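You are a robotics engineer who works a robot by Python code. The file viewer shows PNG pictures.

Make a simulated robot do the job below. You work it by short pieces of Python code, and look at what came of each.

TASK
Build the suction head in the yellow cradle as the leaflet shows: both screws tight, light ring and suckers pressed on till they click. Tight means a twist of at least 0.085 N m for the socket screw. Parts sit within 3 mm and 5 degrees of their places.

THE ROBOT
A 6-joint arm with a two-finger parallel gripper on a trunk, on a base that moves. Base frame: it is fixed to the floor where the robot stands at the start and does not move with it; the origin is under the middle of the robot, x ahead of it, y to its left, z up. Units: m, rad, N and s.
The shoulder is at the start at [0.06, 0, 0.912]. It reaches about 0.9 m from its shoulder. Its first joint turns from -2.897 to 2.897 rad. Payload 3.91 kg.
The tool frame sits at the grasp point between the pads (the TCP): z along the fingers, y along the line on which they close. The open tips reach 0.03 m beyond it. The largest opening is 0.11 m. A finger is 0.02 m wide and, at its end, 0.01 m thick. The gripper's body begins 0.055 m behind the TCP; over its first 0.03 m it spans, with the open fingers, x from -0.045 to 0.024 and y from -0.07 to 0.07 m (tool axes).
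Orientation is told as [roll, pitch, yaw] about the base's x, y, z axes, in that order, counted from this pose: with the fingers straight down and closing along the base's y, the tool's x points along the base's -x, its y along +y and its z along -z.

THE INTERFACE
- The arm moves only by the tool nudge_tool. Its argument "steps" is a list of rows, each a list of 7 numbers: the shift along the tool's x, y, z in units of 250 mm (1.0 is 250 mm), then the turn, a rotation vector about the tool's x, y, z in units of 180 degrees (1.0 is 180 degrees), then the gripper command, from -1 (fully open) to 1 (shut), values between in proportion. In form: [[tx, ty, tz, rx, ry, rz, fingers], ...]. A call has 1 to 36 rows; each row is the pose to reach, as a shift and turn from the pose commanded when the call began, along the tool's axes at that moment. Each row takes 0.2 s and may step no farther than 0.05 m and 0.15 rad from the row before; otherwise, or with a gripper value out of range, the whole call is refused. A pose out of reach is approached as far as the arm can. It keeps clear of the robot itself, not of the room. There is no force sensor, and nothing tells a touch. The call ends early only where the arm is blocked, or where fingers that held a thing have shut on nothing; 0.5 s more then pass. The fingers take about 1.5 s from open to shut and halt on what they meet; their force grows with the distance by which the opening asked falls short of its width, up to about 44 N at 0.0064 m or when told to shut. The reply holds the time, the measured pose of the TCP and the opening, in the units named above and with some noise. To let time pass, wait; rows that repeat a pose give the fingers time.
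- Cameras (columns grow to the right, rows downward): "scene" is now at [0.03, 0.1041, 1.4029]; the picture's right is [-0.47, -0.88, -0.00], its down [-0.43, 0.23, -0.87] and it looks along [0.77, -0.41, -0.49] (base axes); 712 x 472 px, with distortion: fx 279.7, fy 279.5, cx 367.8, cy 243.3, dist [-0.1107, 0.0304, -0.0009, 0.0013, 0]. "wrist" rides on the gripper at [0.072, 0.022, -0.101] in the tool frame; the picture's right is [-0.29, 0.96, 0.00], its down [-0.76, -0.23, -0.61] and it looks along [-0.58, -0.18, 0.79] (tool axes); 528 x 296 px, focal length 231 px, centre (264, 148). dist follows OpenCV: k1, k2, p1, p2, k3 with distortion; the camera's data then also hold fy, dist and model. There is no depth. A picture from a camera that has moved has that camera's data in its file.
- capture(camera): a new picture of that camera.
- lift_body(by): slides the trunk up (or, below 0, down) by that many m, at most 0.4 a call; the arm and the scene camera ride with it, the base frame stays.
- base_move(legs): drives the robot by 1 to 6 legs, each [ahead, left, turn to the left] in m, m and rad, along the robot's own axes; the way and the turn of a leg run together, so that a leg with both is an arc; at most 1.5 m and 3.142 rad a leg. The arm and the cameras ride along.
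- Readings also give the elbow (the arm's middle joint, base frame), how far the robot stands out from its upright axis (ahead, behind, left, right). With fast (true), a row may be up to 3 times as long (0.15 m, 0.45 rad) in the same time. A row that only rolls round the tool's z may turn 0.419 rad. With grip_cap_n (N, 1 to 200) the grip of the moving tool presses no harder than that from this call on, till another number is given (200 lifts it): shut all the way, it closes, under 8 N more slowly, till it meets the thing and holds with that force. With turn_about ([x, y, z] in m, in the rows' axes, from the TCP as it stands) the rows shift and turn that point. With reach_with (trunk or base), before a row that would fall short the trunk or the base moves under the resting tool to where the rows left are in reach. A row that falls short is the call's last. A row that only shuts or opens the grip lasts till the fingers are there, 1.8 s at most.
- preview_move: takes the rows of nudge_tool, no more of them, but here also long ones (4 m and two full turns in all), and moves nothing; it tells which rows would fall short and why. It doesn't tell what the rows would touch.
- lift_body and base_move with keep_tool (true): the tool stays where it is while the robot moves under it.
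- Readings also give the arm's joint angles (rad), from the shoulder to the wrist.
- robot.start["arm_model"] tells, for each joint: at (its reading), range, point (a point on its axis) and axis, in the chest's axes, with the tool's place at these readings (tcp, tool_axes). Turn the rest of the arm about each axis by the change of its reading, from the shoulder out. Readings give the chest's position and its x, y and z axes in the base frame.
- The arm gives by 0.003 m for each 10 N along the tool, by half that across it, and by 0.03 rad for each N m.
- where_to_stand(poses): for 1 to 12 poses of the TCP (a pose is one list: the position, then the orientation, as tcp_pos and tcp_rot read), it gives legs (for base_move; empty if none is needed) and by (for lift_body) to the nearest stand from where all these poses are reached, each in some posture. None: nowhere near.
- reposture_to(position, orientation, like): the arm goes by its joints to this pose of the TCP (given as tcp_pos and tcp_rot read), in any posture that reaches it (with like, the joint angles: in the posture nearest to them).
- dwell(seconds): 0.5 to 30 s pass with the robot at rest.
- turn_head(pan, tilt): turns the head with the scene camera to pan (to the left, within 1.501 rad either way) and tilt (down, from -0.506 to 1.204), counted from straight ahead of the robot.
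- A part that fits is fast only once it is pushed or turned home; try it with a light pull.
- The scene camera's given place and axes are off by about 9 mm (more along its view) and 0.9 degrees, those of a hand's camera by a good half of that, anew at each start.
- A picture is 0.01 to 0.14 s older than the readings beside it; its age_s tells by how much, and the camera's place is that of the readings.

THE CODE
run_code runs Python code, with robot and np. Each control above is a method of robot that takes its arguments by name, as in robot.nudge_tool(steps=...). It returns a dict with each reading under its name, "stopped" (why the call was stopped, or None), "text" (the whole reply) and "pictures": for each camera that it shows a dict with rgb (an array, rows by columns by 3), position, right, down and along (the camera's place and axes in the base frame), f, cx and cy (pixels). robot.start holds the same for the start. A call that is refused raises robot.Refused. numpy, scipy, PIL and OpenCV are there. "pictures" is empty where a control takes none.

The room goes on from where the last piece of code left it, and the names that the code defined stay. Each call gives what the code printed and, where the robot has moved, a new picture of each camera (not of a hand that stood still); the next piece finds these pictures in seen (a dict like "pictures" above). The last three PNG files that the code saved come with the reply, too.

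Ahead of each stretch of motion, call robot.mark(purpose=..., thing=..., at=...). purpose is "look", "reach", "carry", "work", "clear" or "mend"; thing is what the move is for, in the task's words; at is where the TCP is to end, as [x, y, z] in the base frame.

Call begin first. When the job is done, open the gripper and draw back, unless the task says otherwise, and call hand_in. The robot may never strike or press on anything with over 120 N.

Request:
begin()

```text
The code runs in /workdir/runs/start0.
t: 0.0
tcp_pos: [0.168, -0.4399, 1.1632]
tcp_rot: [-0.004, 0.0, 0.0]
opening: 0.11
joint angles: [1.33, 0.459, 0.0, 0.668, 0.0, 2.011, -1.328]
elbow: [0.0931, -0.1338, 1.2484]
trunk travel left (down, up): [-0.352, 0.238]
robot x, y, heading: [-0.0003, -0.0035, -0.002]
stands out: [0.296, 0.296, 0.296, 0.509]
chest position: [0.0003, -0.0009, 0.9124]
chest axes: [[1.0, 0.0, 0.0], [0.0, 1.0, 0.0005], [0.0, -0.0005, 1.0]]
head pan, tilt: [-0.49, 0.506]
at 0 s; pictures: scene, wrist
```

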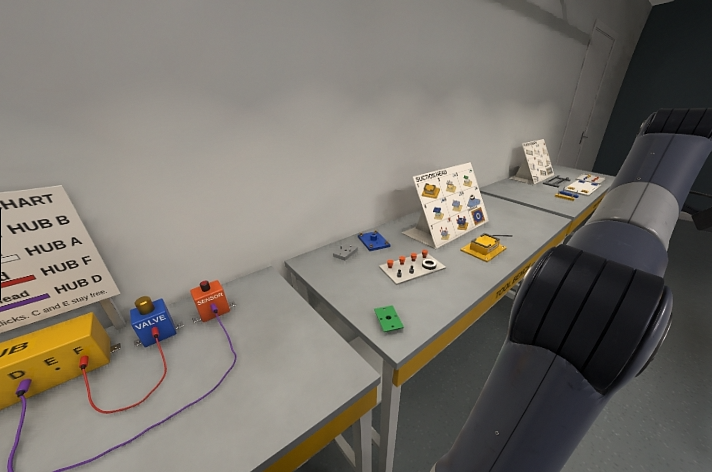

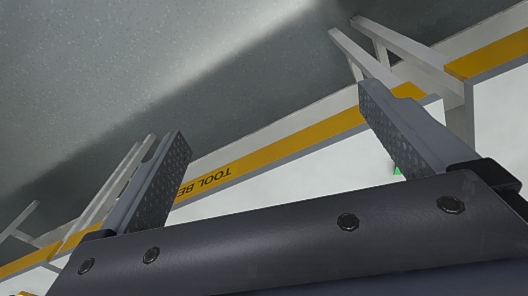

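```python
from PIL import Image
import cv2
s=robot.start
print(s.keys())
for k,v in s.items():
    if k not in('pictures',): print(k,v)
for c,p in s['pictures'].items():
    print(c,{k:v for k,v in p.items() if k!='rgb'})
im=Image.fromarray(s['pictures']['scene']['rgb'])
im.crop((310,140,560,350)).resize((1250,1050),Image.LANCZOS).save('a.png')
```

```text
dict_keys(['stopped', 'text', 't', 'tcp_pos', 'tcp_rot', 'opening', 'joint angles', 'elbow', 'trunk travel left (down, up)', 'robot x, y, heading', 'stands out', 'chest position', 'chest axes', 'head pan, tilt', 'pictures', 'arm_model'])
stopped None
text t: 0.0
tcp_pos: [0.168, -0.4399, 1.1632]
tcp_rot: [-0.004, 0.0, 0.0]
opening: 0.11
joint angles: [1.33, 0.459, 0.0, 0.668, 0.0, 2.011, -1.328]
elbow: [0.0931, -0.1338, 1.2484]
trunk travel left (down, up): [-0.352, 0.238]
robot x, y, heading: [-0.0003, -0.0035, -0.002]
stands out: [0.296, 0.296, 0.296, 0.509]
chest position: [0.0003, -0.0009, 0.9124]
chest axes: [[1.0, 0.0, 0.0], [0.0, 1.0, 0.0005], [0.0, -0.0005, 1.0]]
head pan, tilt: [-0.49, 0.506]
t 0.0
tcp_pos [0.168, -0.4399, 1.1632]
tcp_rot [-0.004, 0.0, 0.0]
opening 0.11
joint angles [1.33, 0.459, 0.0, 0.668, 0.0, 2.011, -1.328]
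elbow [0.0931, -0.1338, 1.2484]
trunk travel left (down, up) [-0.352, 0.238]
robot x, y, heading [-0.0003, -0.0035, -0.002]
stands out [0.296, 0.296, 0.296, 0.509]
chest position [0.0003, -0.0009, 0.9124]
chest axes [[1.0, 0.0, 0.0], [0.0, 1.0, 0.0005], [0.0, -0.0005, 1.0]]
head pan, tilt [-0.49, 0.506]
arm_model {'at': [1.32907, 0.45815, 0.0, 0.66898, -0.00017, 2.00992, -1.32872], 'range': [[-2.86234, 2.86234], [-1.46608, 2.05949], [0.0, 0.0], [0.03491, 2.6529], [-2.86234, 2.86234], [-2.00713, 2.00713], [-3.00197, 3.00197]], 'point': [[0.06, 0.0004, -0.1655], [0.06, 0.0005, 0.0002], [0.0716, -0.0464, 0.0981], [0.0922, -0.1296, 0.3399], [0.1185, -0.2364, 0.359], [0.1679, -0.4367, 0.4572], [0.1679, -0.437, 0.3872]], 'axis': [[0.0, -0.0005, -1.0], [0.9709, 0.2393, -0.0002], [0.0, 0.0, 0.0], [0.9709, 0.2393, -0.0002], [0.2162, -0.8768, 0.4296], [0.971, 0.2393, -0.0003], [0.0009, -0.0048, -1.0]], 'slides': [False, False, False, False, False, False, False], 'tcp': [0.1681, -0.4377, 0.2522], 'tool_axes': [[-1.0, 0.0004, -0.0009], [0.0004, 1.0, -0.0048], [0.0009, -0.0048, -1.0]]}
scene {'position': array([0.03  , 0.1041, 1.4029]), 'right': array([-4.705e-01, -8.824e-01, -5.000e-04]), 'down': array([-0.4283,  0.2288, -0.8742]), 'along': array([ 0.7715, -0.4111, -0.4856]), 'f': 279.7, 'cx': 367.8, 'cy': 243.3, 'fy': 279.5, 'dist': array([-0.1107,  0.0304, -0.0009,  0.0013,  0.    ]), 'model': 'radial', 'age_s': 0.025}
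wrist {'position': array([ 0.0968, -0.4165,  1.2644]), 'right': array([ 0.291 ,  0.9567, -0.0029]), 'down': array([ 0.7595, -0.2292,  0.6089]), 'along': array([ 0.5818, -0.1794, -0.7933]), 'f': 231.1, 'cx': 264.0, 'cy': 148.0, 'age_s': 0.032}
at 0 s; pictures: a.png
```

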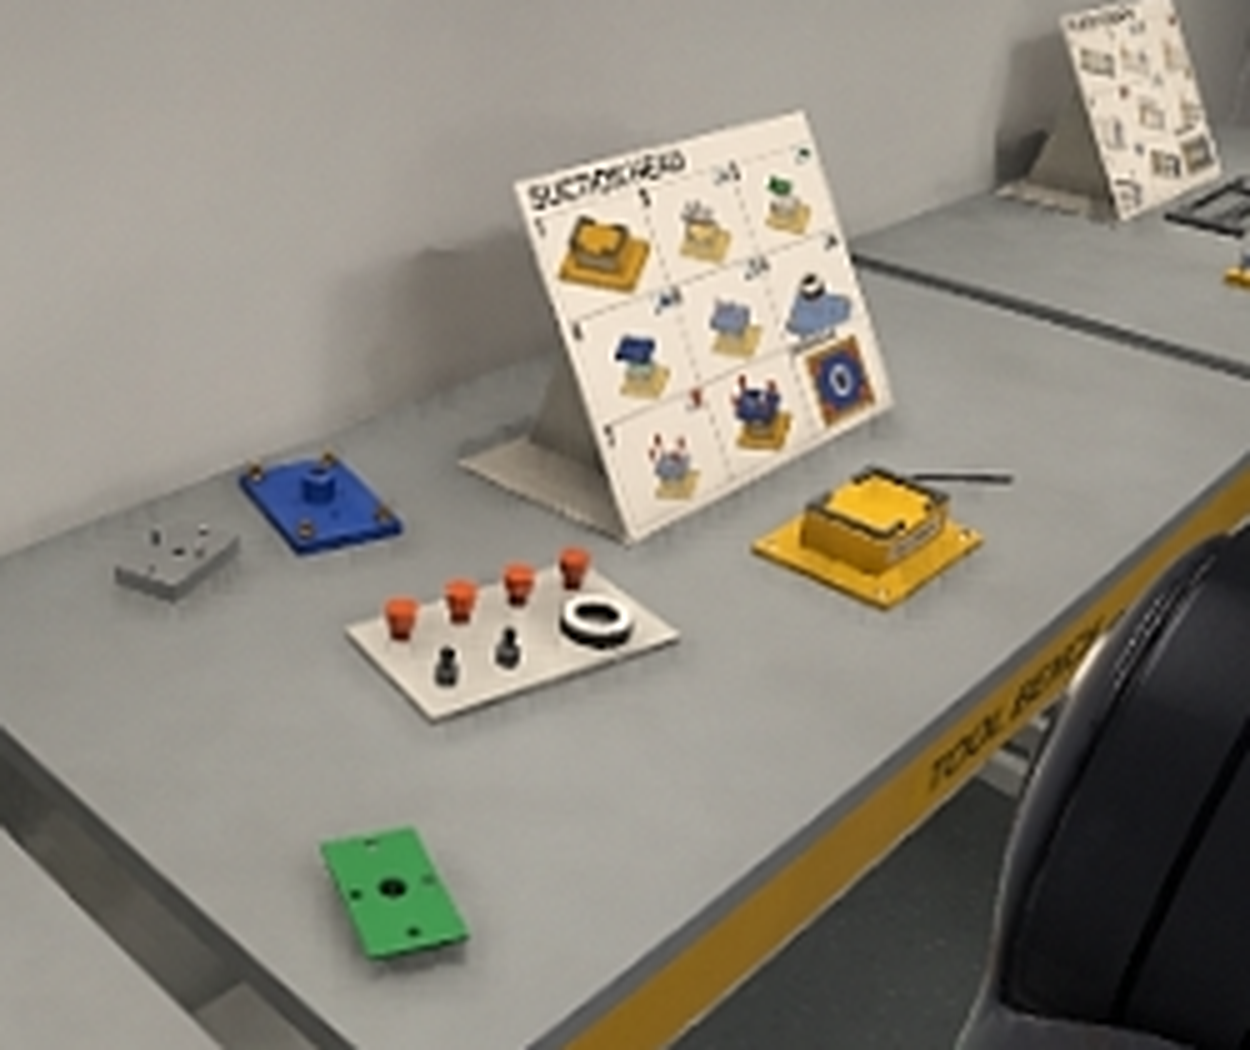

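```python
from scipy.spatial.transform import Rotation as Rot
np.set_printoptions(precision=4,suppress=True,linewidth=150)
def KD(p):
    K=np.array([[p['f'],0,p['cx']],[0,p.get('fy',p['f']),p['cy']],[0,0,1.]])
    D=np.array(p.get('dist',np.zeros(5)),float)
    return K,D
def camR(p):
    M=np.array([p['right'],p['down'],p['along']],float).T
    u,_,vt=np.linalg.svd(M); return u@vt
def ray(p,uv):
    K,D=KD(p)
    n=cv2.undistortPointsIter(np.array(uv,float).reshape(-1,1,2),K,D,None,None,(3,100,1e-9)).reshape(-1,2)
    d=np.c_[n,np.ones(len(n))]@camR(p).T
    return d/np.linalg.norm(d,axis=1)[:,None]
def onz(p,uv,z):
    d=ray(p,uv); o=np.array(p['position'])
    return o+d*((z-o[2])/d[:,2])[:,None]
def proj(p,P):
    K,D=KD(p); X=(np.array(P,float).reshape(-1,3)-p['position'])@camR(p)
    return cv2.projectPoints(X,np.zeros(3),np.zeros(3),K,D)[0].reshape(-1,2)
def tri(obs):
    A=np.zeros((3,3));b=np.zeros(3)
    for p,uv in obs:
        d=ray(p,uv)[0];M=np.eye(3)-np.outer(d,d);A+=M;b+=M@p['position']
    X=np.linalg.solve(A,b)
    return X,[np.round(proj(p,X)[0]-uv,1) for p,uv in obs]
from PIL import ImageDraw
def zoom(p,box,sc,name,grid=10,pts=None):
    im=Image.fromarray(p['rgb']).crop(box); im=im.resize((im.width*sc,im.height*sc),Image.BICUBIC)
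    d=ImageDraw.Draw(im)
    if grid:
        for x in range(-(-box[0]//grid)*grid,box[2],grid):
            X=(x-box[0]+.5)*sc; d.line([X,0,X,8],fill=(255,0,255)); d.text((X+2,8),str(x),fill=(255,0,255))
            for y in range(-(-box[1]//grid)*grid,box[3],grid):
                Y=(y-box[1]+.5)*sc; d.ellipse([X-1,Y-1,X+1,Y+1],fill=(255,0,255))
        for y in range(-(-box[1]//grid)*grid,box[3],grid):
            Y=(y-box[1]+.5)*sc; d.line([0,Y,8,Y],fill=(255,0,255)); d.text((10,Y-5),str(y),fill=(255,0,255))
    if pts is not None:
        for u,v in pts:
            X=(u-box[0]+.5)*sc;Y=(v-box[1]+.5)*sc
            d.line([X-5,Y,X+5,Y],fill=(0,255,255));d.line([X,Y-5,X,Y+5],fill=(0,255,255))
    im.save(name)
S0=s['pictures']['scene'];W0=s['pictures']['wrist']
zoom(S0,(260,200,620,440),4,'a.png',20)
zoom(W0,(300,0,528,200),5,'b.png',20)
```

```text
at 0 s; pictures: a.png, b.png
```

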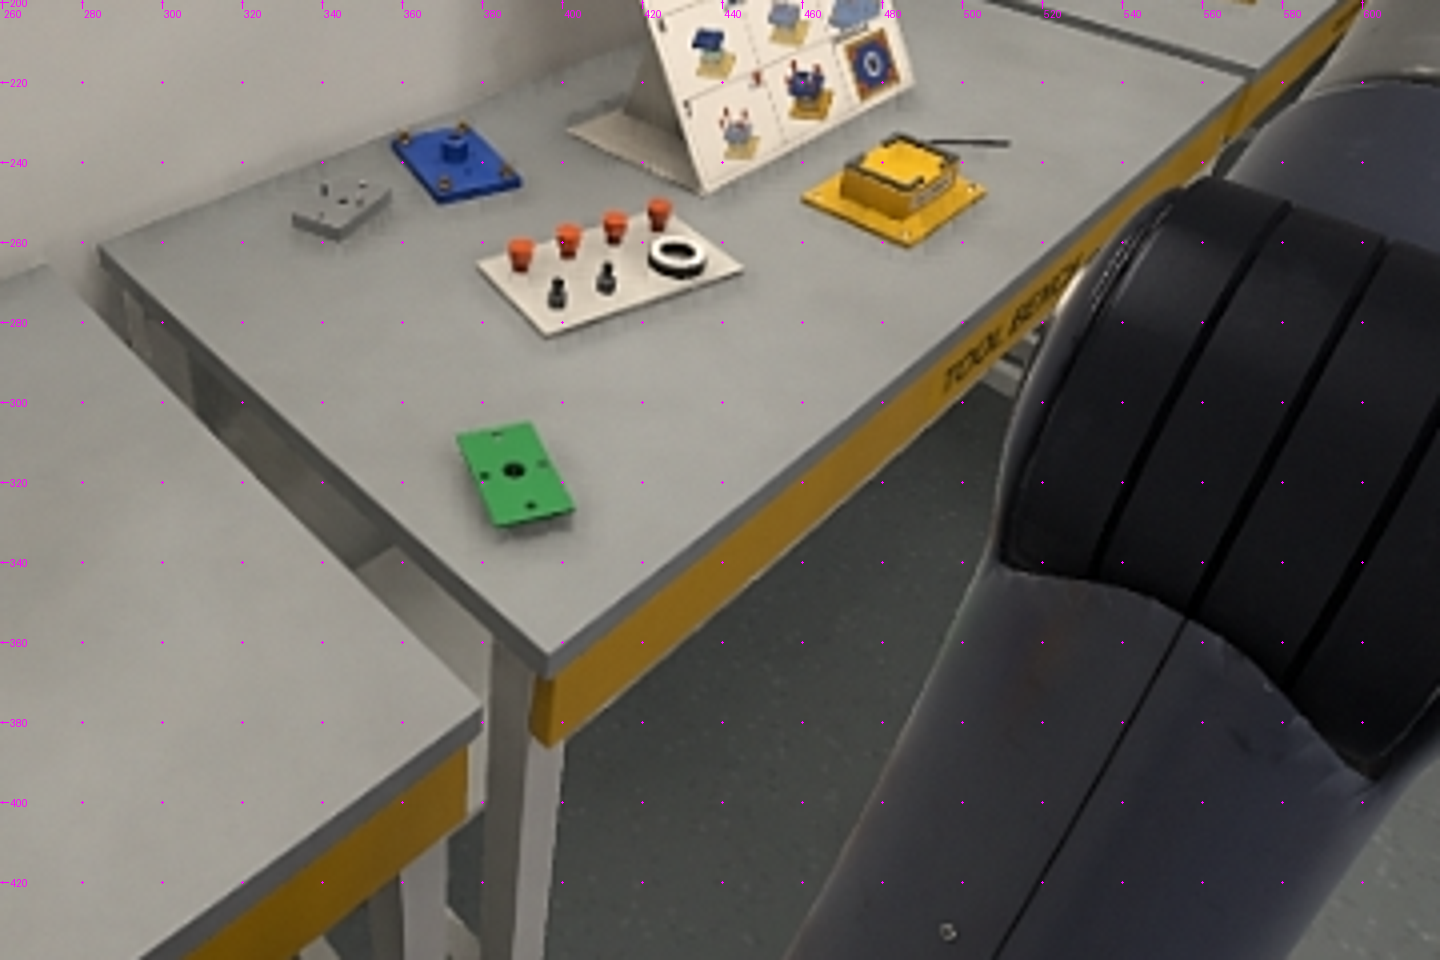

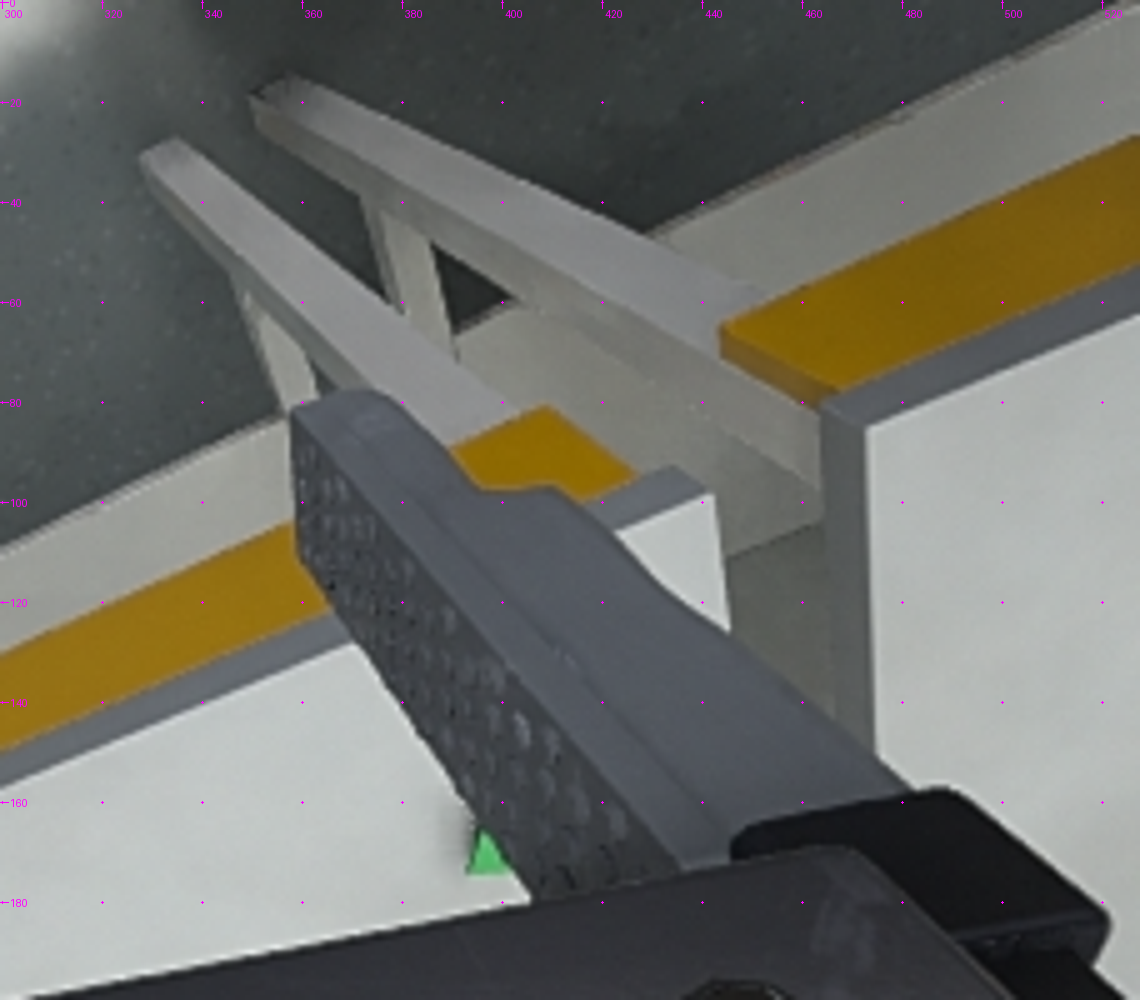

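```python
print(tri([(S0,(396.3,362.7)),(W0,(442,98.3))]))
print(tri([(S0,(380,375.5)),(W0,(473,85))]))
z=tri([(S0,(396.3,362.7)),(W0,(442,98.3))])[0][2]
for n,uv in dict(c1=(396.3,362.7),c2=(571,218.5),c3=(284,261),green=(387,318),grey=(345,253),blue=(373,242),tray=(411,268),cradle=(483,249),key=(500,235),leafL=(435,248),leafR=(488,220)).items():
    print(n,onz(S0,uv,z))
```

```text
(array([ 0.3732, -0.1511,  0.8568]), [array([-0.8, -2.2]), array([-0.4, -2.7])])
(array([ 0.3616, -0.1008,  0.8564]), [array([-0.8, -2.2]), array([-0.3, -2.7])])
c1 [[ 0.3671 -0.1495  0.8568]]
c2 [[ 0.6386 -1.3925  0.8568]]
c3 [[ 0.9242 -0.0259  0.8568]]
green [[ 0.502  -0.2066  0.8568]]
grey [[ 0.8715 -0.2464  0.8568]]
blue [[ 0.8973 -0.3819  0.8568]]
tray [[ 0.6706 -0.4074  0.8568]]
cradle [[ 0.6426 -0.7366  0.8568]]
key [[ 0.692  -0.8999  0.8568]]
leafL [[ 0.7398 -0.5728  0.8568]]
leafR [[ 0.8283 -0.9799  0.8568]]
at 0 s; pictures: none, as the robot has not moved
```

```python
ZT=0.857
c1=np.array([0.370,-0.150]);th=0.215
ev=np.array([np.cos(th),np.sin(th)]);eu=np.array([np.sin(th),-np.cos(th)])
def uv_(P): P=np.array(P).reshape(-1,3); return np.c_[(P[:,:2]-c1)@eu,(P[:,:2]-c1)@ev,P[:,2]]
print('leg foot',uv_(onz(W0,[(328,30),(336,27),(350,19),(358,14.5)],0)))
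print('edge',uv_(onz(W0,[(442,98.3),(300,157),(175,211),(10,289)],ZT)))
for zz in(0.15,0.2,0.25,0.3):print('shelf',zz,uv_(onz(W0,[(300,109),(356,83)],zz)).ravel())
AM=s['arm_model']
def fk(q):
    R=np.eye(3);t=np.zeros(3);pts=[]
    for i in range(7):
        a=np.array(AM['axis'][i]);p=np.array(AM['point'][i]);pts.append(R@p+t)
        if np.linalg.norm(a)<.5: continue
        Ri=Rot.from_rotvec(a/np.linalg.norm(a)*(q[i]-AM['at'][i])).as_matrix()
        t=R@(p-Ri@p)+t;R=R@Ri
    return R@np.array(AM['tcp'])+t,R@np.array(AM['tool_axes']).T,np.array(pts)
for q4 in(0.035,0.2,0.4,0.668,1.2):
    P=fk([0,0,0,q4,0,0,0])[2];print(q4,np.linalg.norm(P[5]-P[1]))
poses=[[0.8715,-0.2464,0.89,0,0,0.2],[0.8973,-0.3819,0.89,0,0,0.2],[0.502,-0.2066,0.89,0,0,0.2],[0.6426,-0.7366,0.95,0,0,0.2],[0.692,-0.9,0.89,0,0,0.2]]
print(robot.where_to_stand(poses=poses)['text'])
print(robot.where_to_stand(poses=poses[:1])['text'])
```

```text
leg foot [[ 0.0427  0.0327  0.    ]
 [ 0.0038  0.0391  0.    ]
 [-0.0663  0.0386  0.    ]
 [-0.1051  0.0386  0.    ]]
edge [[0.0017 0.0092 0.857 ]
 [0.2965 0.0113 0.857 ]
 [0.6839 0.0217 0.857 ]
 [1.6559 0.0813 0.857 ]]
shelf 0.15 [0.3243 0.2844 0.15   0.0214 0.2875 0.15  ]
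shelf 0.2 [0.3188 0.2572 0.2    0.0295 0.26   0.2   ]
shelf 0.25 [0.3133 0.2299 0.25   0.0376 0.2326 0.25  ]
shelf 0.3 [0.3079 0.2026 0.3    0.0458 0.2052 0.3   ]
0.035 0.6988128562633635
0.2 0.6905000748436054
0.4 0.6741451887926181
0.668 0.6417280962428574
1.2 0.5441374661322878
legs: [[0.225, -0.525, 0.0]]
by: 0.2
legs: [[0.225, -0.45, 0.0], [0.0, 0.0, 0.262]]
by: 0.1
at 0 s; pictures: scene, wrist
```

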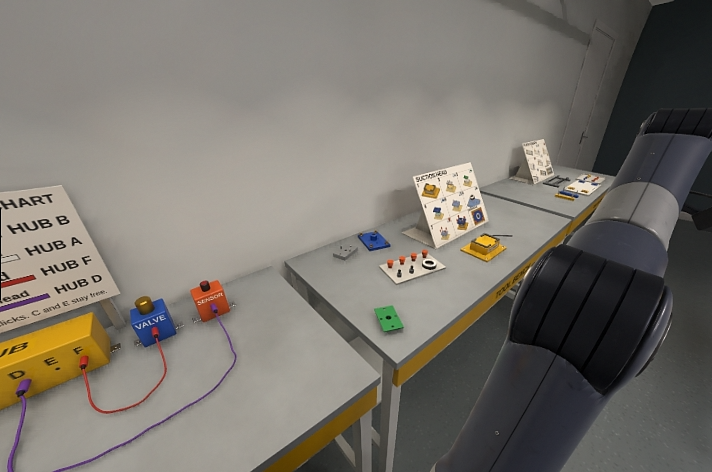

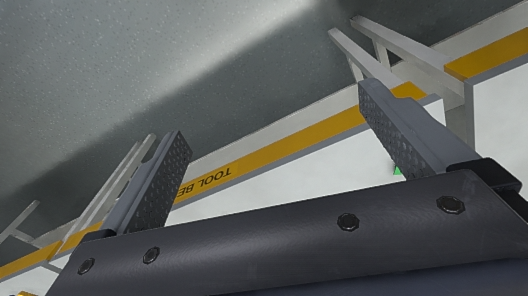

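```python
robot.mark(purpose='look',thing='the bench and the room for the base',at=s['tcp_pos'])
r=robot.turn_head(pan=-0.35,tilt=0.92);print(r['text'])
```

```text
t: 1.3
tcp_pos: [0.1683, -0.4396, 1.163]
tcp_rot: [-0.004, 0.0, 0.0]
opening: 0.11
joint angles: [1.328, 0.457, 0.0, 0.67, 0.0, 2.009, -1.328]
elbow: [0.0906, -0.1303, 1.2512]
trunk travel left (down, up): [-0.352, 0.238]
robot x, y, heading: [-0.0003, -0.0035, -0.002]
stands out: [0.296, 0.296, 0.296, 0.509]
chest position: [0.0003, -0.0009, 0.9124]
chest axes: [[1.0, 0.0, 0.0], [0.0, 1.0, 0.0005], [0.0, -0.0005, 1.0]]
head pan, tilt: [-0.351, 0.918]
at 1 s; pictures: scene, wrist
```

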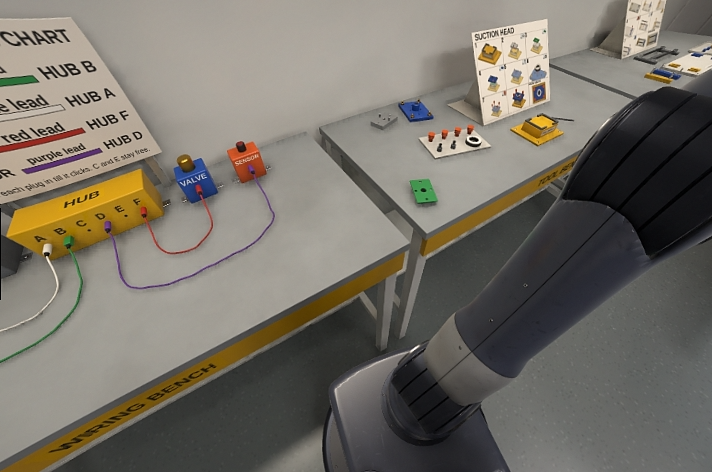

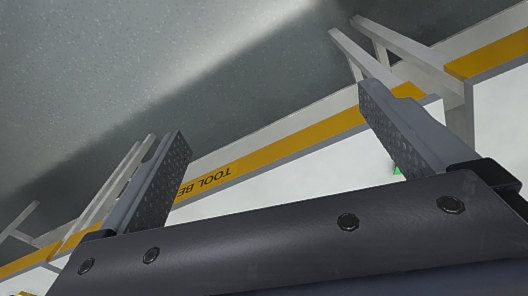

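```python
S1=seen['scene'];print({k:v for k,v in S1.items() if k!='rgb'})
for zz in(0.6,0.65,0.7,0.746): print(zz,onz(S1,[(333,388),(350,372),(385,353),(410,350),(345,455)],zz)[:,:2].ravel())
for zz in(0.1,0.2,0.3): print(zz,onz(S1,[(323,440),(328,412)],zz)[:,:2].ravel())
print(uv_(onz(S1,[(425,235),(409,243),(0,478),(319,127),(570,157)],ZT)))
print(uv_(onz(S1,[(402,338),(382,350)],0)))
```

```text
{'position': array([0.0172, 0.1239, 1.3645]), 'right': array([-0.3435, -0.9391, -0.0005]), 'down': array([-0.7463,  0.2733, -0.6069]), 'along': array([ 0.5701, -0.2081, -0.7948]), 'f': 279.7, 'cx': 367.8, 'cy': 243.3, 'fy': 279.5, 'dist': array([-0.1107,  0.0304, -0.0009,  0.0013,  0.    ]), 'model': 'radial', 'age_s': 0.034}
0.6 [ 0.164   0.1644  0.187   0.1116  0.2017  0.0079  0.1854 -0.0584  0.0157  0.1805]
0.65 [ 0.1544  0.1617  0.1759  0.1124  0.1896  0.0155  0.1744 -0.0465  0.0158  0.1768]
0.7 [ 0.1448  0.1591  0.1648  0.1132  0.1775  0.0231  0.1634 -0.0346  0.0159  0.1731]
0.746 [ 0.136   0.1566  0.1545  0.1139  0.1664  0.03    0.1533 -0.0236  0.016   0.1697]
0.1 [0.0899 0.282  0.1788 0.2361]
0.2 [0.0842 0.2695 0.166  0.2272]
0.3 [0.0784 0.257  0.1533 0.2183]
[[-0.0091 -0.0102  0.857 ]
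 [-0.0553 -0.0088  0.857 ]
 [-0.8197 -0.0353  0.857 ]
 [-0.0068  0.5588  0.857 ]
 [ 0.6044 -0.0132  0.857 ]]
[[ 0.0418  0.0067  0.    ]
 [-0.0743  0.0109  0.    ]]
at 1 s; pictures: none, as the robot has not moved
```

```python
tgt=c1+0.34*eu-0.245*ev
cur=np.array(r['robot x, y, heading']);dth=th-cur[2]
D=Rot.from_euler('z',-cur[2]).as_matrix()[:2,:2]@(tgt-cur[:2])
V=np.array([[np.sin(dth),-(1-np.cos(dth))],[1-np.cos(dth),np.sin(dth)]])/dth
al=np.linalg.solve(V,D);print(tgt,al)
tcp_end=np.r_[tgt+Rot.from_euler('z',dth).as_matrix()[:2,:2]@(np.array(r['tcp_pos'][:2])-cur[:2]),r['tcp_pos'][2]]
robot.mark(purpose='reach',thing='the suction head parts on the bench',at=tcp_end.tolist())
r=robot.base_move(legs=[[al[0],al[1],dth]]);print(r['text'])
```

```text
[ 0.2032 -0.5344] [ 0.1462 -0.5506]
t: 4.4
tcp_pos: [0.4632, -0.9232, 1.1638]
tcp_rot: [-0.003, 0.0, 0.214]
opening: 0.11
joint angles: [1.328, 0.457, 0.0, 0.668, 0.0, 2.012, -1.328]
elbow: [0.3284, -0.6389, 1.2525]
trunk travel left (down, up): [-0.352, 0.238]
robot x, y, heading: [0.2077, -0.5273, 0.215]
stands out: [0.296, 0.296, 0.296, 0.51]
chest position: [0.206, -0.5313, 0.9114]
chest axes: [[0.977, 0.2134, -0.0002], [-0.2134, 0.977, 0.0015], [0.0005, -0.0014, 1.0]]
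head pan, tilt: [-0.351, 0.918]
at 4 s; pictures: scene, wrist
```

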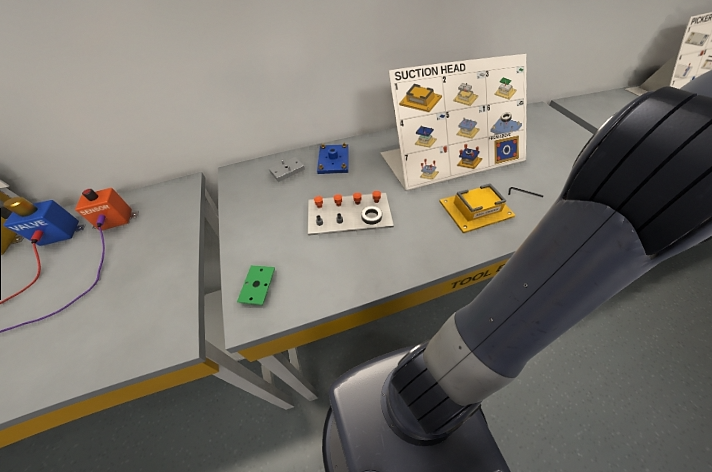

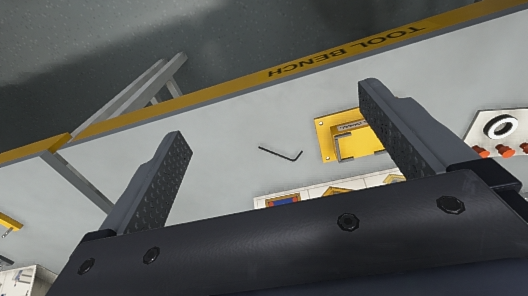

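```python
def cap(cam,n=4):
    rs=[robot.capture(camera=cam) for _ in range(n)]
    ps=[x['pictures'][cam] for x in rs]
    p=dict(ps[0]);p['f32']=np.mean([q['rgb'].astype(np.float32) for q in ps],0);p['rgb']=np.clip(p['f32']+.5,0,255).astype(np.uint8)
    for k in('position','right','down','along'): p[k]=np.mean([q[k] for q in ps],0)
    if 'tcp_pos' in rs[0]:
        p['tcp']=np.mean([x['tcp_pos'] for x in rs],0);p['rot']=Rot.from_euler('xyz',[x['tcp_rot'] for x in rs]).mean().as_euler('xyz');p['opening']=np.mean([x['opening'] for x in rs])
    p['rs']=[{k:v for k,v in x.items() if k!='pictures'} for x in rs]
    return p
S2=cap('scene',6);W2=cap('wrist',6)
print(S2['rs'][0]['text']);print([ (x.get('t'),x.get('tcp_pos'),x.get('tcp_rot')) for x in W2['rs']])
zoom(S2,(380,45,540,195),8,'a.png',0)
zoom(S2,(230,130,410,315),7,'b.png',20)
zoom(S2,(430,170,550,245),10,'c.png',20)
```

```text
taken
[(None, None, None), (None, None, None), (None, None, None), (None, None, None), (None, None, None), (None, None, None)]
at 4 s; pictures: a.png, b.png, c.png
```

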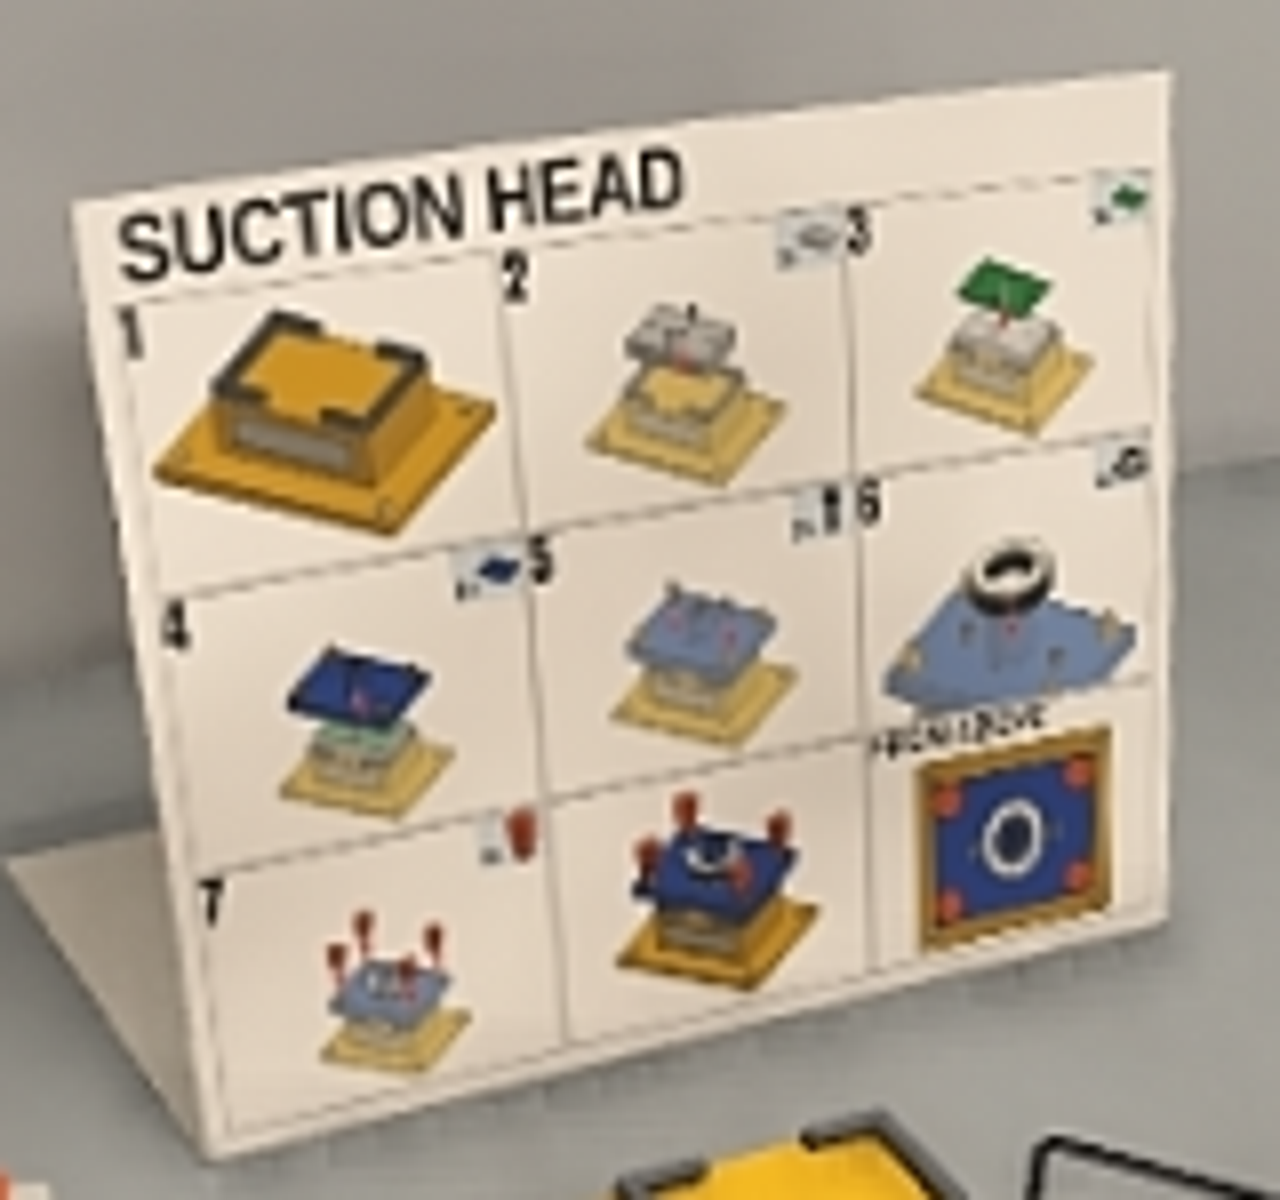

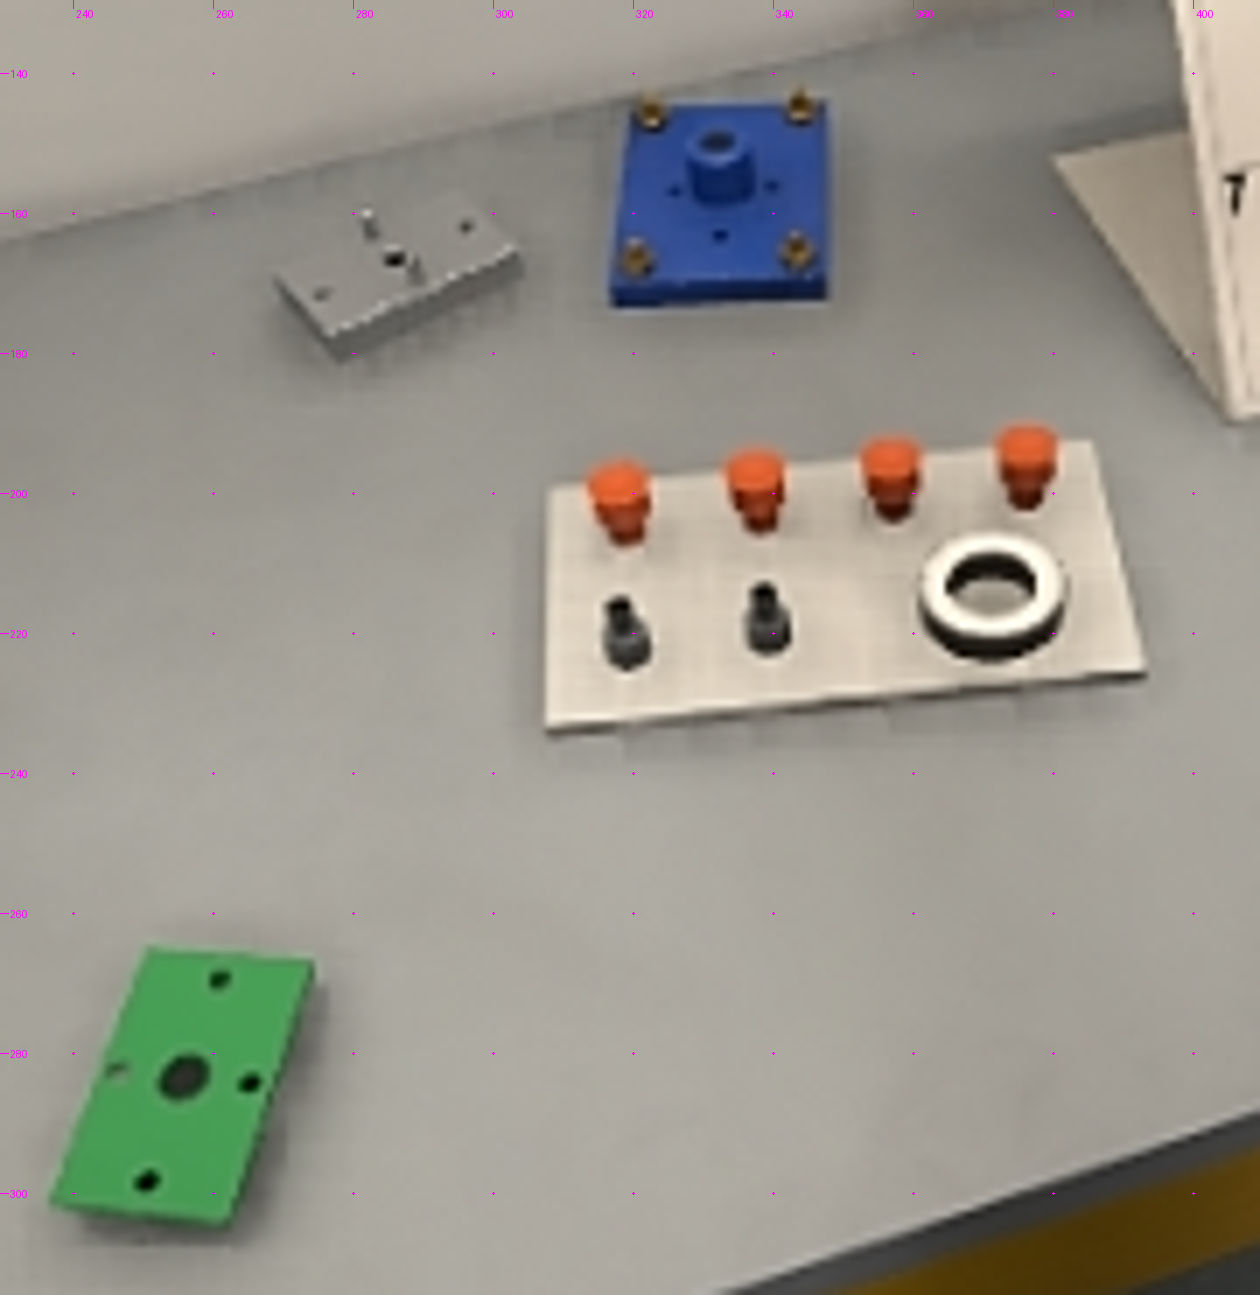

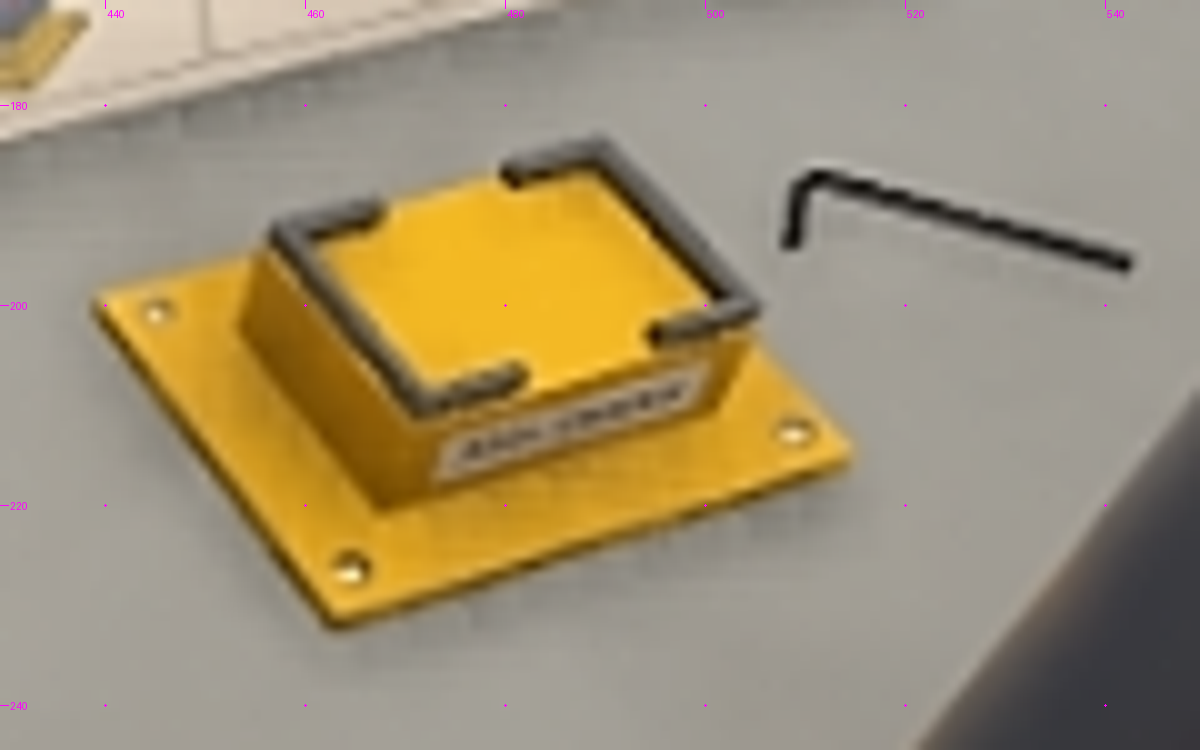

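```python
for n,a,b in[('TL',(471.5,29),(389,70)),('TR',(547.5,19.5),(526,53.5)),('BL',(483.5,126),(405.5,189.5)),('BR',(550,100),(525.5,160)),
  ('cradleFL',(535,143),(463,232)),('cradleBL',(511,129.5),(439,199.5)),('trayFL',(434,158),(307.5,233.5)),('c1',(425,235),(226,350))]:
    X,e=tri([(S1,a),(S2,b)]);print(n,X,uv_(X),e)
print(tri([(S2,(542.5,196)),(W2,(259,147))]),tri([(S2,(514.5,214.5)),(W2,(314,119))]))
def sides(P): return np.linalg.norm(P-np.roll(P,1,0),axis=1)
for n,uv,h in[('grey',[(268.5,169),(295,157.5),(304,165),(276.5,177.5)],0.012),('blue',[(319.5,144.5),(347.5,144),(347.5,168.5),(316.5,169.5)],0.012),('green',[(250.5,265),(274.5,267),(262,304),(236.5,301.5)],0.01),('tray',[(308,199),(385.5,192.5),(393,225.5),(307.5,233.5)],0.003),
   ('greyholes',[(275.3,171.5),(296,162)],0.012),('greenholes',[(261,269.3),(250.5,298.2)],0.01),('key',[(542.5,196),(510,186.5),(508.5,194.5)],0.002)]:
    P=onz(S2,uv,ZT+h);print(n,P.mean(0),sides(P));print(P[:,:2].ravel())
ws=[robot.capture(camera='wrist')['pictures']['wrist'] for _ in range(4)]
for w in ws: print(w['position'],w['right'],w['along'],w['age_s'])
print(np.std(ws[0]['rgb'].astype(float)-ws[1]['rgb']))
zoom(W2,(240,90,400,215),8,'a.png',20)
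zoom(W2,(450,100,528,170),12,'b.png',20)
```

```text
TL [ 0.8923 -0.5509  1.1132] [[0.5031 0.4248 1.1132]] [array([0.1, 1.4]), array([-0.3, -1.9])]
TR [ 0.9682 -0.9459  1.113 ] [[0.9052 0.4146 1.113 ]] [array([ 0.1, -1. ]), array([-0.1,  1.3])]
BL [ 0.7495 -0.5865  0.8491] [[0.5074 0.2776 0.8491]] [array([-0.5, -1.1]), array([0.5, 1.5])]
BR [ 0.8319 -0.9867  0.8577] [[0.9159 0.2728 0.8577]] [array([-0.2, -0.5]), array([0.2, 0.8])]
cradleFL [ 0.5905 -0.6913  0.8508] [[0.5759 0.0999 0.8508]] [array([0.4, 0.5]), array([-0.4, -0.8])]
cradleBL [ 0.6928 -0.6633  0.855 ] [[0.5704 0.2059 0.855 ]] [array([-0.6, -1.3]), array([0.6, 1.9])]
trayFL [ 0.6359 -0.3204  0.845 ] [[0.2232 0.2234 0.845 ]] [array([-0.3, -0.7]), array([0.3, 0.9])]
c1 [ 0.3782 -0.1567  0.8313] [[0.0083 0.0066 0.8313]] [array([-0.6, -0.8]), array([0.4, 1.2])]
(array([ 0.6829, -0.954 ,  0.8629]), [array([-0.8, -3. ]), array([-0.8, -3.9])]) (array([ 0.6245, -0.8391,  0.8628]), [array([-0.8, -2.4]), array([-0.8, -3.2])])
grey [ 0.8772 -0.2618  0.869 ] [0.0502 0.0866 0.0496 0.0883]
[ 0.8766 -0.2107  0.9197 -0.2859  0.8784 -0.3133  0.8339 -0.2371]
blue [ 0.9093 -0.3983  0.869 ] [0.1255 0.0876 0.1232 0.0879]
[ 0.9766 -0.3604  0.9658 -0.4474  0.8431 -0.4365  0.8517 -0.3491]
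green [ 0.5008 -0.2157  0.867 ] [0.0868 0.0544 0.0864 0.0536]
[ 0.5489 -0.1989  0.537  -0.2521  0.4529 -0.2321  0.4643 -0.1798]
tray [ 0.6829 -0.4247  0.86  ] [0.1172 0.204  0.1164 0.2031]
[ 0.7433 -0.3236  0.7393 -0.5276  0.623  -0.5252  0.6261 -0.3221]
greyholes [ 0.8791 -0.2606  0.869 ] [0.0678 0.0678]
[ 0.8616 -0.2316  0.8967 -0.2896]
greenholes [ 0.5016 -0.2154  0.867 ] [0.0682 0.0682]
[ 0.5348 -0.2232  0.4684 -0.2077]
key [ 0.6962 -0.8967  0.859 ] [0.0971 0.0897 0.0361]
[ 0.6749 -0.954   0.7221 -0.8778  0.6917 -0.8584]
[ 0.3894 -0.917   1.2638] [ 0.079   0.9969 -0.0028] [ 0.608  -0.0504 -0.7923] 0.032
[ 0.3894 -0.917   1.2638] [ 0.079   0.9969 -0.0028] [ 0.608  -0.0504 -0.7923] 0.032
[ 0.3894 -0.917   1.2638] [ 0.079   0.9969 -0.0028] [ 0.608  -0.0504 -0.7923] 0.032
[ 0.3894 -0.917   1.2638] [ 0.079   0.9969 -0.0028] [ 0.608  -0.0504 -0.7923] 0.032
5.005013560400453
at 4 s; pictures: a.png, b.png
```

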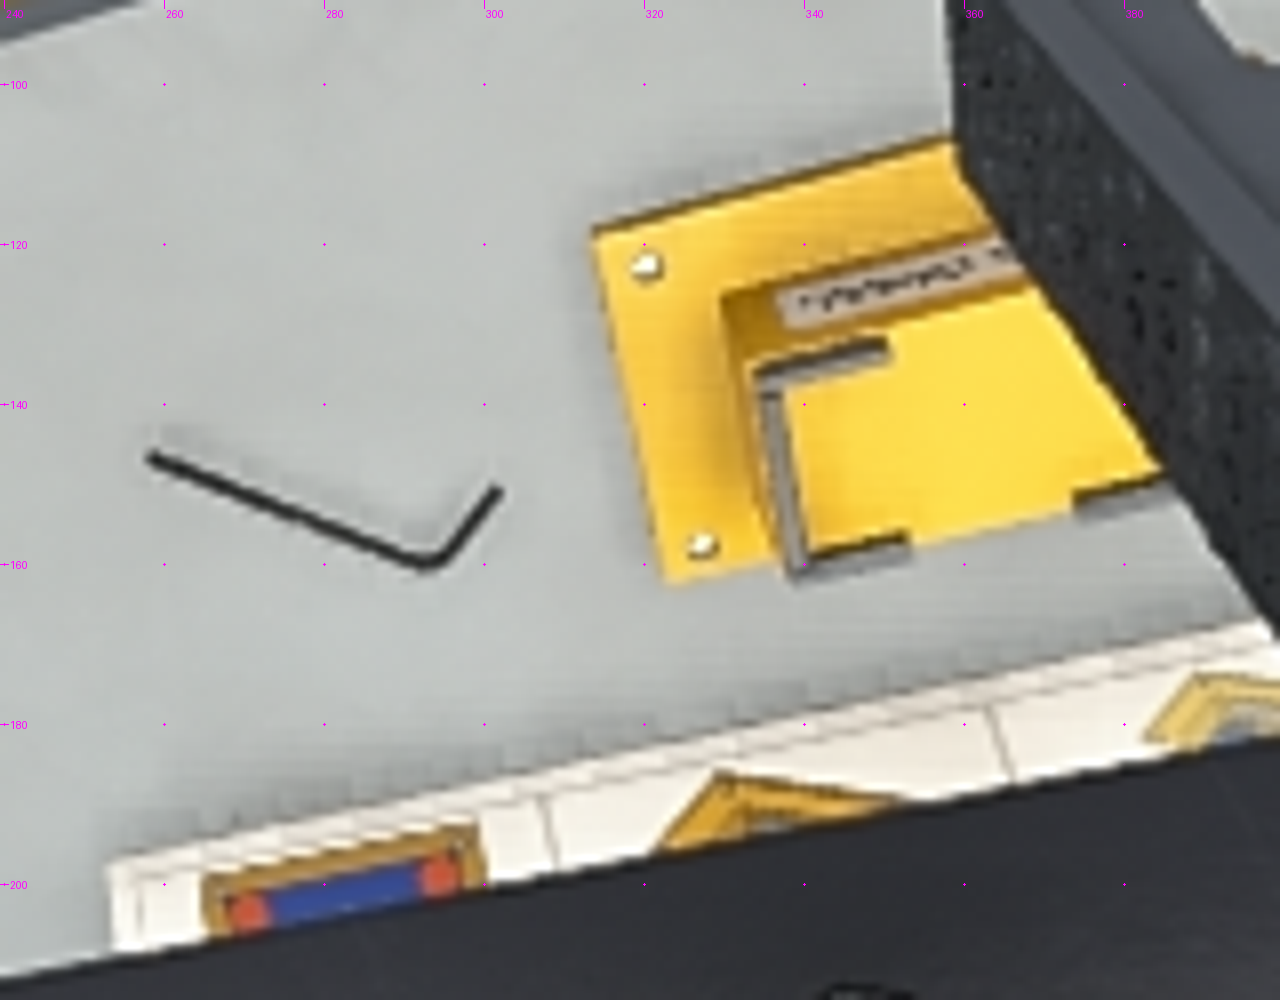

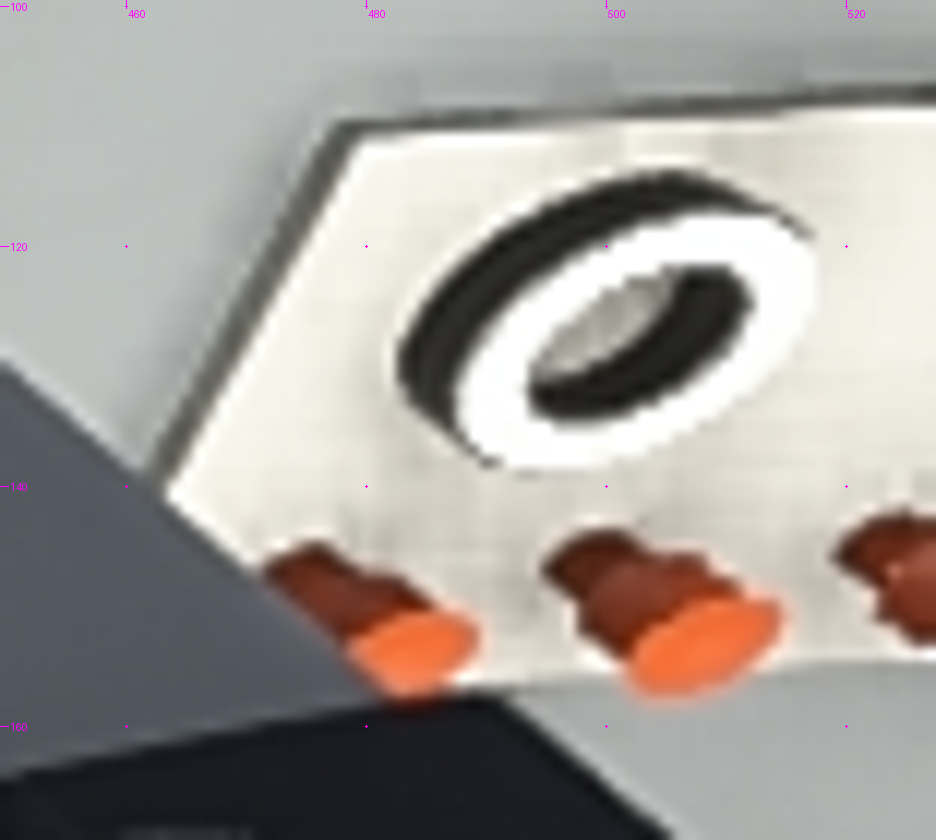

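```python
from scipy.optimize import least_squares,minimize
from scipy.interpolate import CubicSpline,PchipInterpolator
R0=np.diag([-1.,1,-1])
def Rt(rpy): return Rot.from_euler('xyz',rpy).as_matrix()@R0
def rpy(R): return Rot.from_matrix(R@R0).as_euler('xyz')
def Rz(a): return Rot.from_euler('z',a).as_matrix()
def RY(yaw,lean=0.,side=0.): return Rz(yaw)@Rot.from_euler('y',-lean).as_matrix()@Rot.from_euler('x',side).as_matrix()@R0   # lean>0: fingers point forward
def rv(R): return Rot.from_matrix(R).as_rotvec()
def Rv(v): return Rot.from_rotvec(v).as_matrix()
Rm=Rt(r['tcp_rot']);pm=np.array(r['tcp_pos'])
print(Rm.T@(W2['position']-pm),Rt(s['tcp_rot']).T@(W0['position']-s['tcp_pos']))
print(Rm.T@camR(W2),Rt(s['tcp_rot']).T@camR(W0))
CT=Rm.T@(W2['position']-pm);CR=Rm.T@camR(W2)
def wcam(p,R):
    M=R@CR;return dict(position=p+R@CT,right=M[:,0],down=M[:,1],along=M[:,2],f=231.1,cx=264.,cy=148.)
GM=np.zeros((296,528),np.uint8)
cv2.fillPoly(GM,[np.array([(44,296),(82,234),(100,229),(135,168),(166,133),(178,130),(193,152),(166,223),(406,180),(359,111),(357,81),(376,77),(412,97),(481,158),(495,158),(528,190),(528,296)])],1)
TLc,TRc,BLc,BRc=[np.array(x) for x in([0.8923,-0.5509,1.113],[0.972,-0.948,1.113],[0.7495,-0.5865,0.853],[0.8319,-0.9867,0.855])]
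def leaf(a,b): return (1-b)*((1-a)*TLc+a*TRc)+b*((1-a)*BLc+a*BRc)
pan={k:np.array([leaf(ca+da,cb+db) for da in(-.07,0,.07) for db in(-.09,0,.06)]) for k,(ca,cb) in {2:(.5,.26),3:(.82,.26),4:(.18,.55),5:(.5,.55),6:(.82,.55)}.items()}
best=[]
for u in np.arange(.62,.80,.02):
 for v in np.arange(.18,.33,.02):
  for z in np.arange(1.02,1.16,.02):
   for lean in(.5,.65,.8,.95):
    for yaw in(th+.1,th+.3,th+.5):
     for side in(0,.2,-.2):
      p=np.r_[c1+u*eu+v*ev,z];R=RY(yaw,lean,side);c=wcam(p,R);M=R@CR;ok=True;sz=[]
      for k,P in pan.items():
        X=(P-c['position'])@M;q=X[:,:2]/X[:,2:]*231.1+[264,148]
        if (q<2).any() or (q[:,0]>525).any() or (q[:,1]>293).any() or GM[q[:,1].astype(int),q[:,0].astype(int)].any(): ok=False;break
        sz.append(cv2.contourArea(q[[0,2,8,6]].astype(np.float32))**.5)
      if ok: best.append((min(sz),u,v,z,lean,yaw,side,np.round(sz)))
best.sort(key=lambda x:-x[0])
for b in best[:10]:print(np.round(b[:7],3),b[7])
```

```text
[ 0.0708  0.0214 -0.1001] [ 0.0712  0.023  -0.1013]
[[-0.2889 -0.759  -0.5834]
 [ 0.9574 -0.2291 -0.176 ]
 [-0.0001 -0.6094  0.7929]] [[-0.291  -0.7595 -0.5818]
 [ 0.9567 -0.2316 -0.1762]
 [-0.0009 -0.6079  0.794 ]]
[52.64   0.68   0.3    1.08   0.5    0.515  0.   ] [55. 61. 53. 58. 65.]
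[50.908  0.68   0.3    1.1    0.5    0.515  0.   ] [53. 59. 51. 56. 62.]
[50.854  0.66   0.3    1.08   0.5    0.515 -0.2  ] [53. 51. 60. 57. 55.]
[49.866  0.68   0.3    1.1    0.5    0.515 -0.2  ] [52. 50. 59. 56. 54.]
[49.517  0.66   0.3    1.1    0.5    0.515 -0.2  ] [51. 50. 58. 56. 53.]
[49.477  0.68   0.28   1.1    0.65   0.515  0.   ] [49. 55. 51. 56. 63.]
[47.194  0.66   0.28   1.08   0.65   0.515 -0.2  ] [48. 47. 58. 57. 55.]
[47.118  0.68   0.28   1.1    0.5    0.515  0.   ] [49. 54. 47. 51. 57.]
[47.078  0.66   0.28   1.06   0.8    0.515 -0.2  ] [48. 47. 63. 61. 60.]
[45.788  0.66   0.28   1.1    0.5    0.515 -0.2  ] [47. 46. 53. 51. 49.]
at 4 s; pictures: none, as the robot has not moved
```

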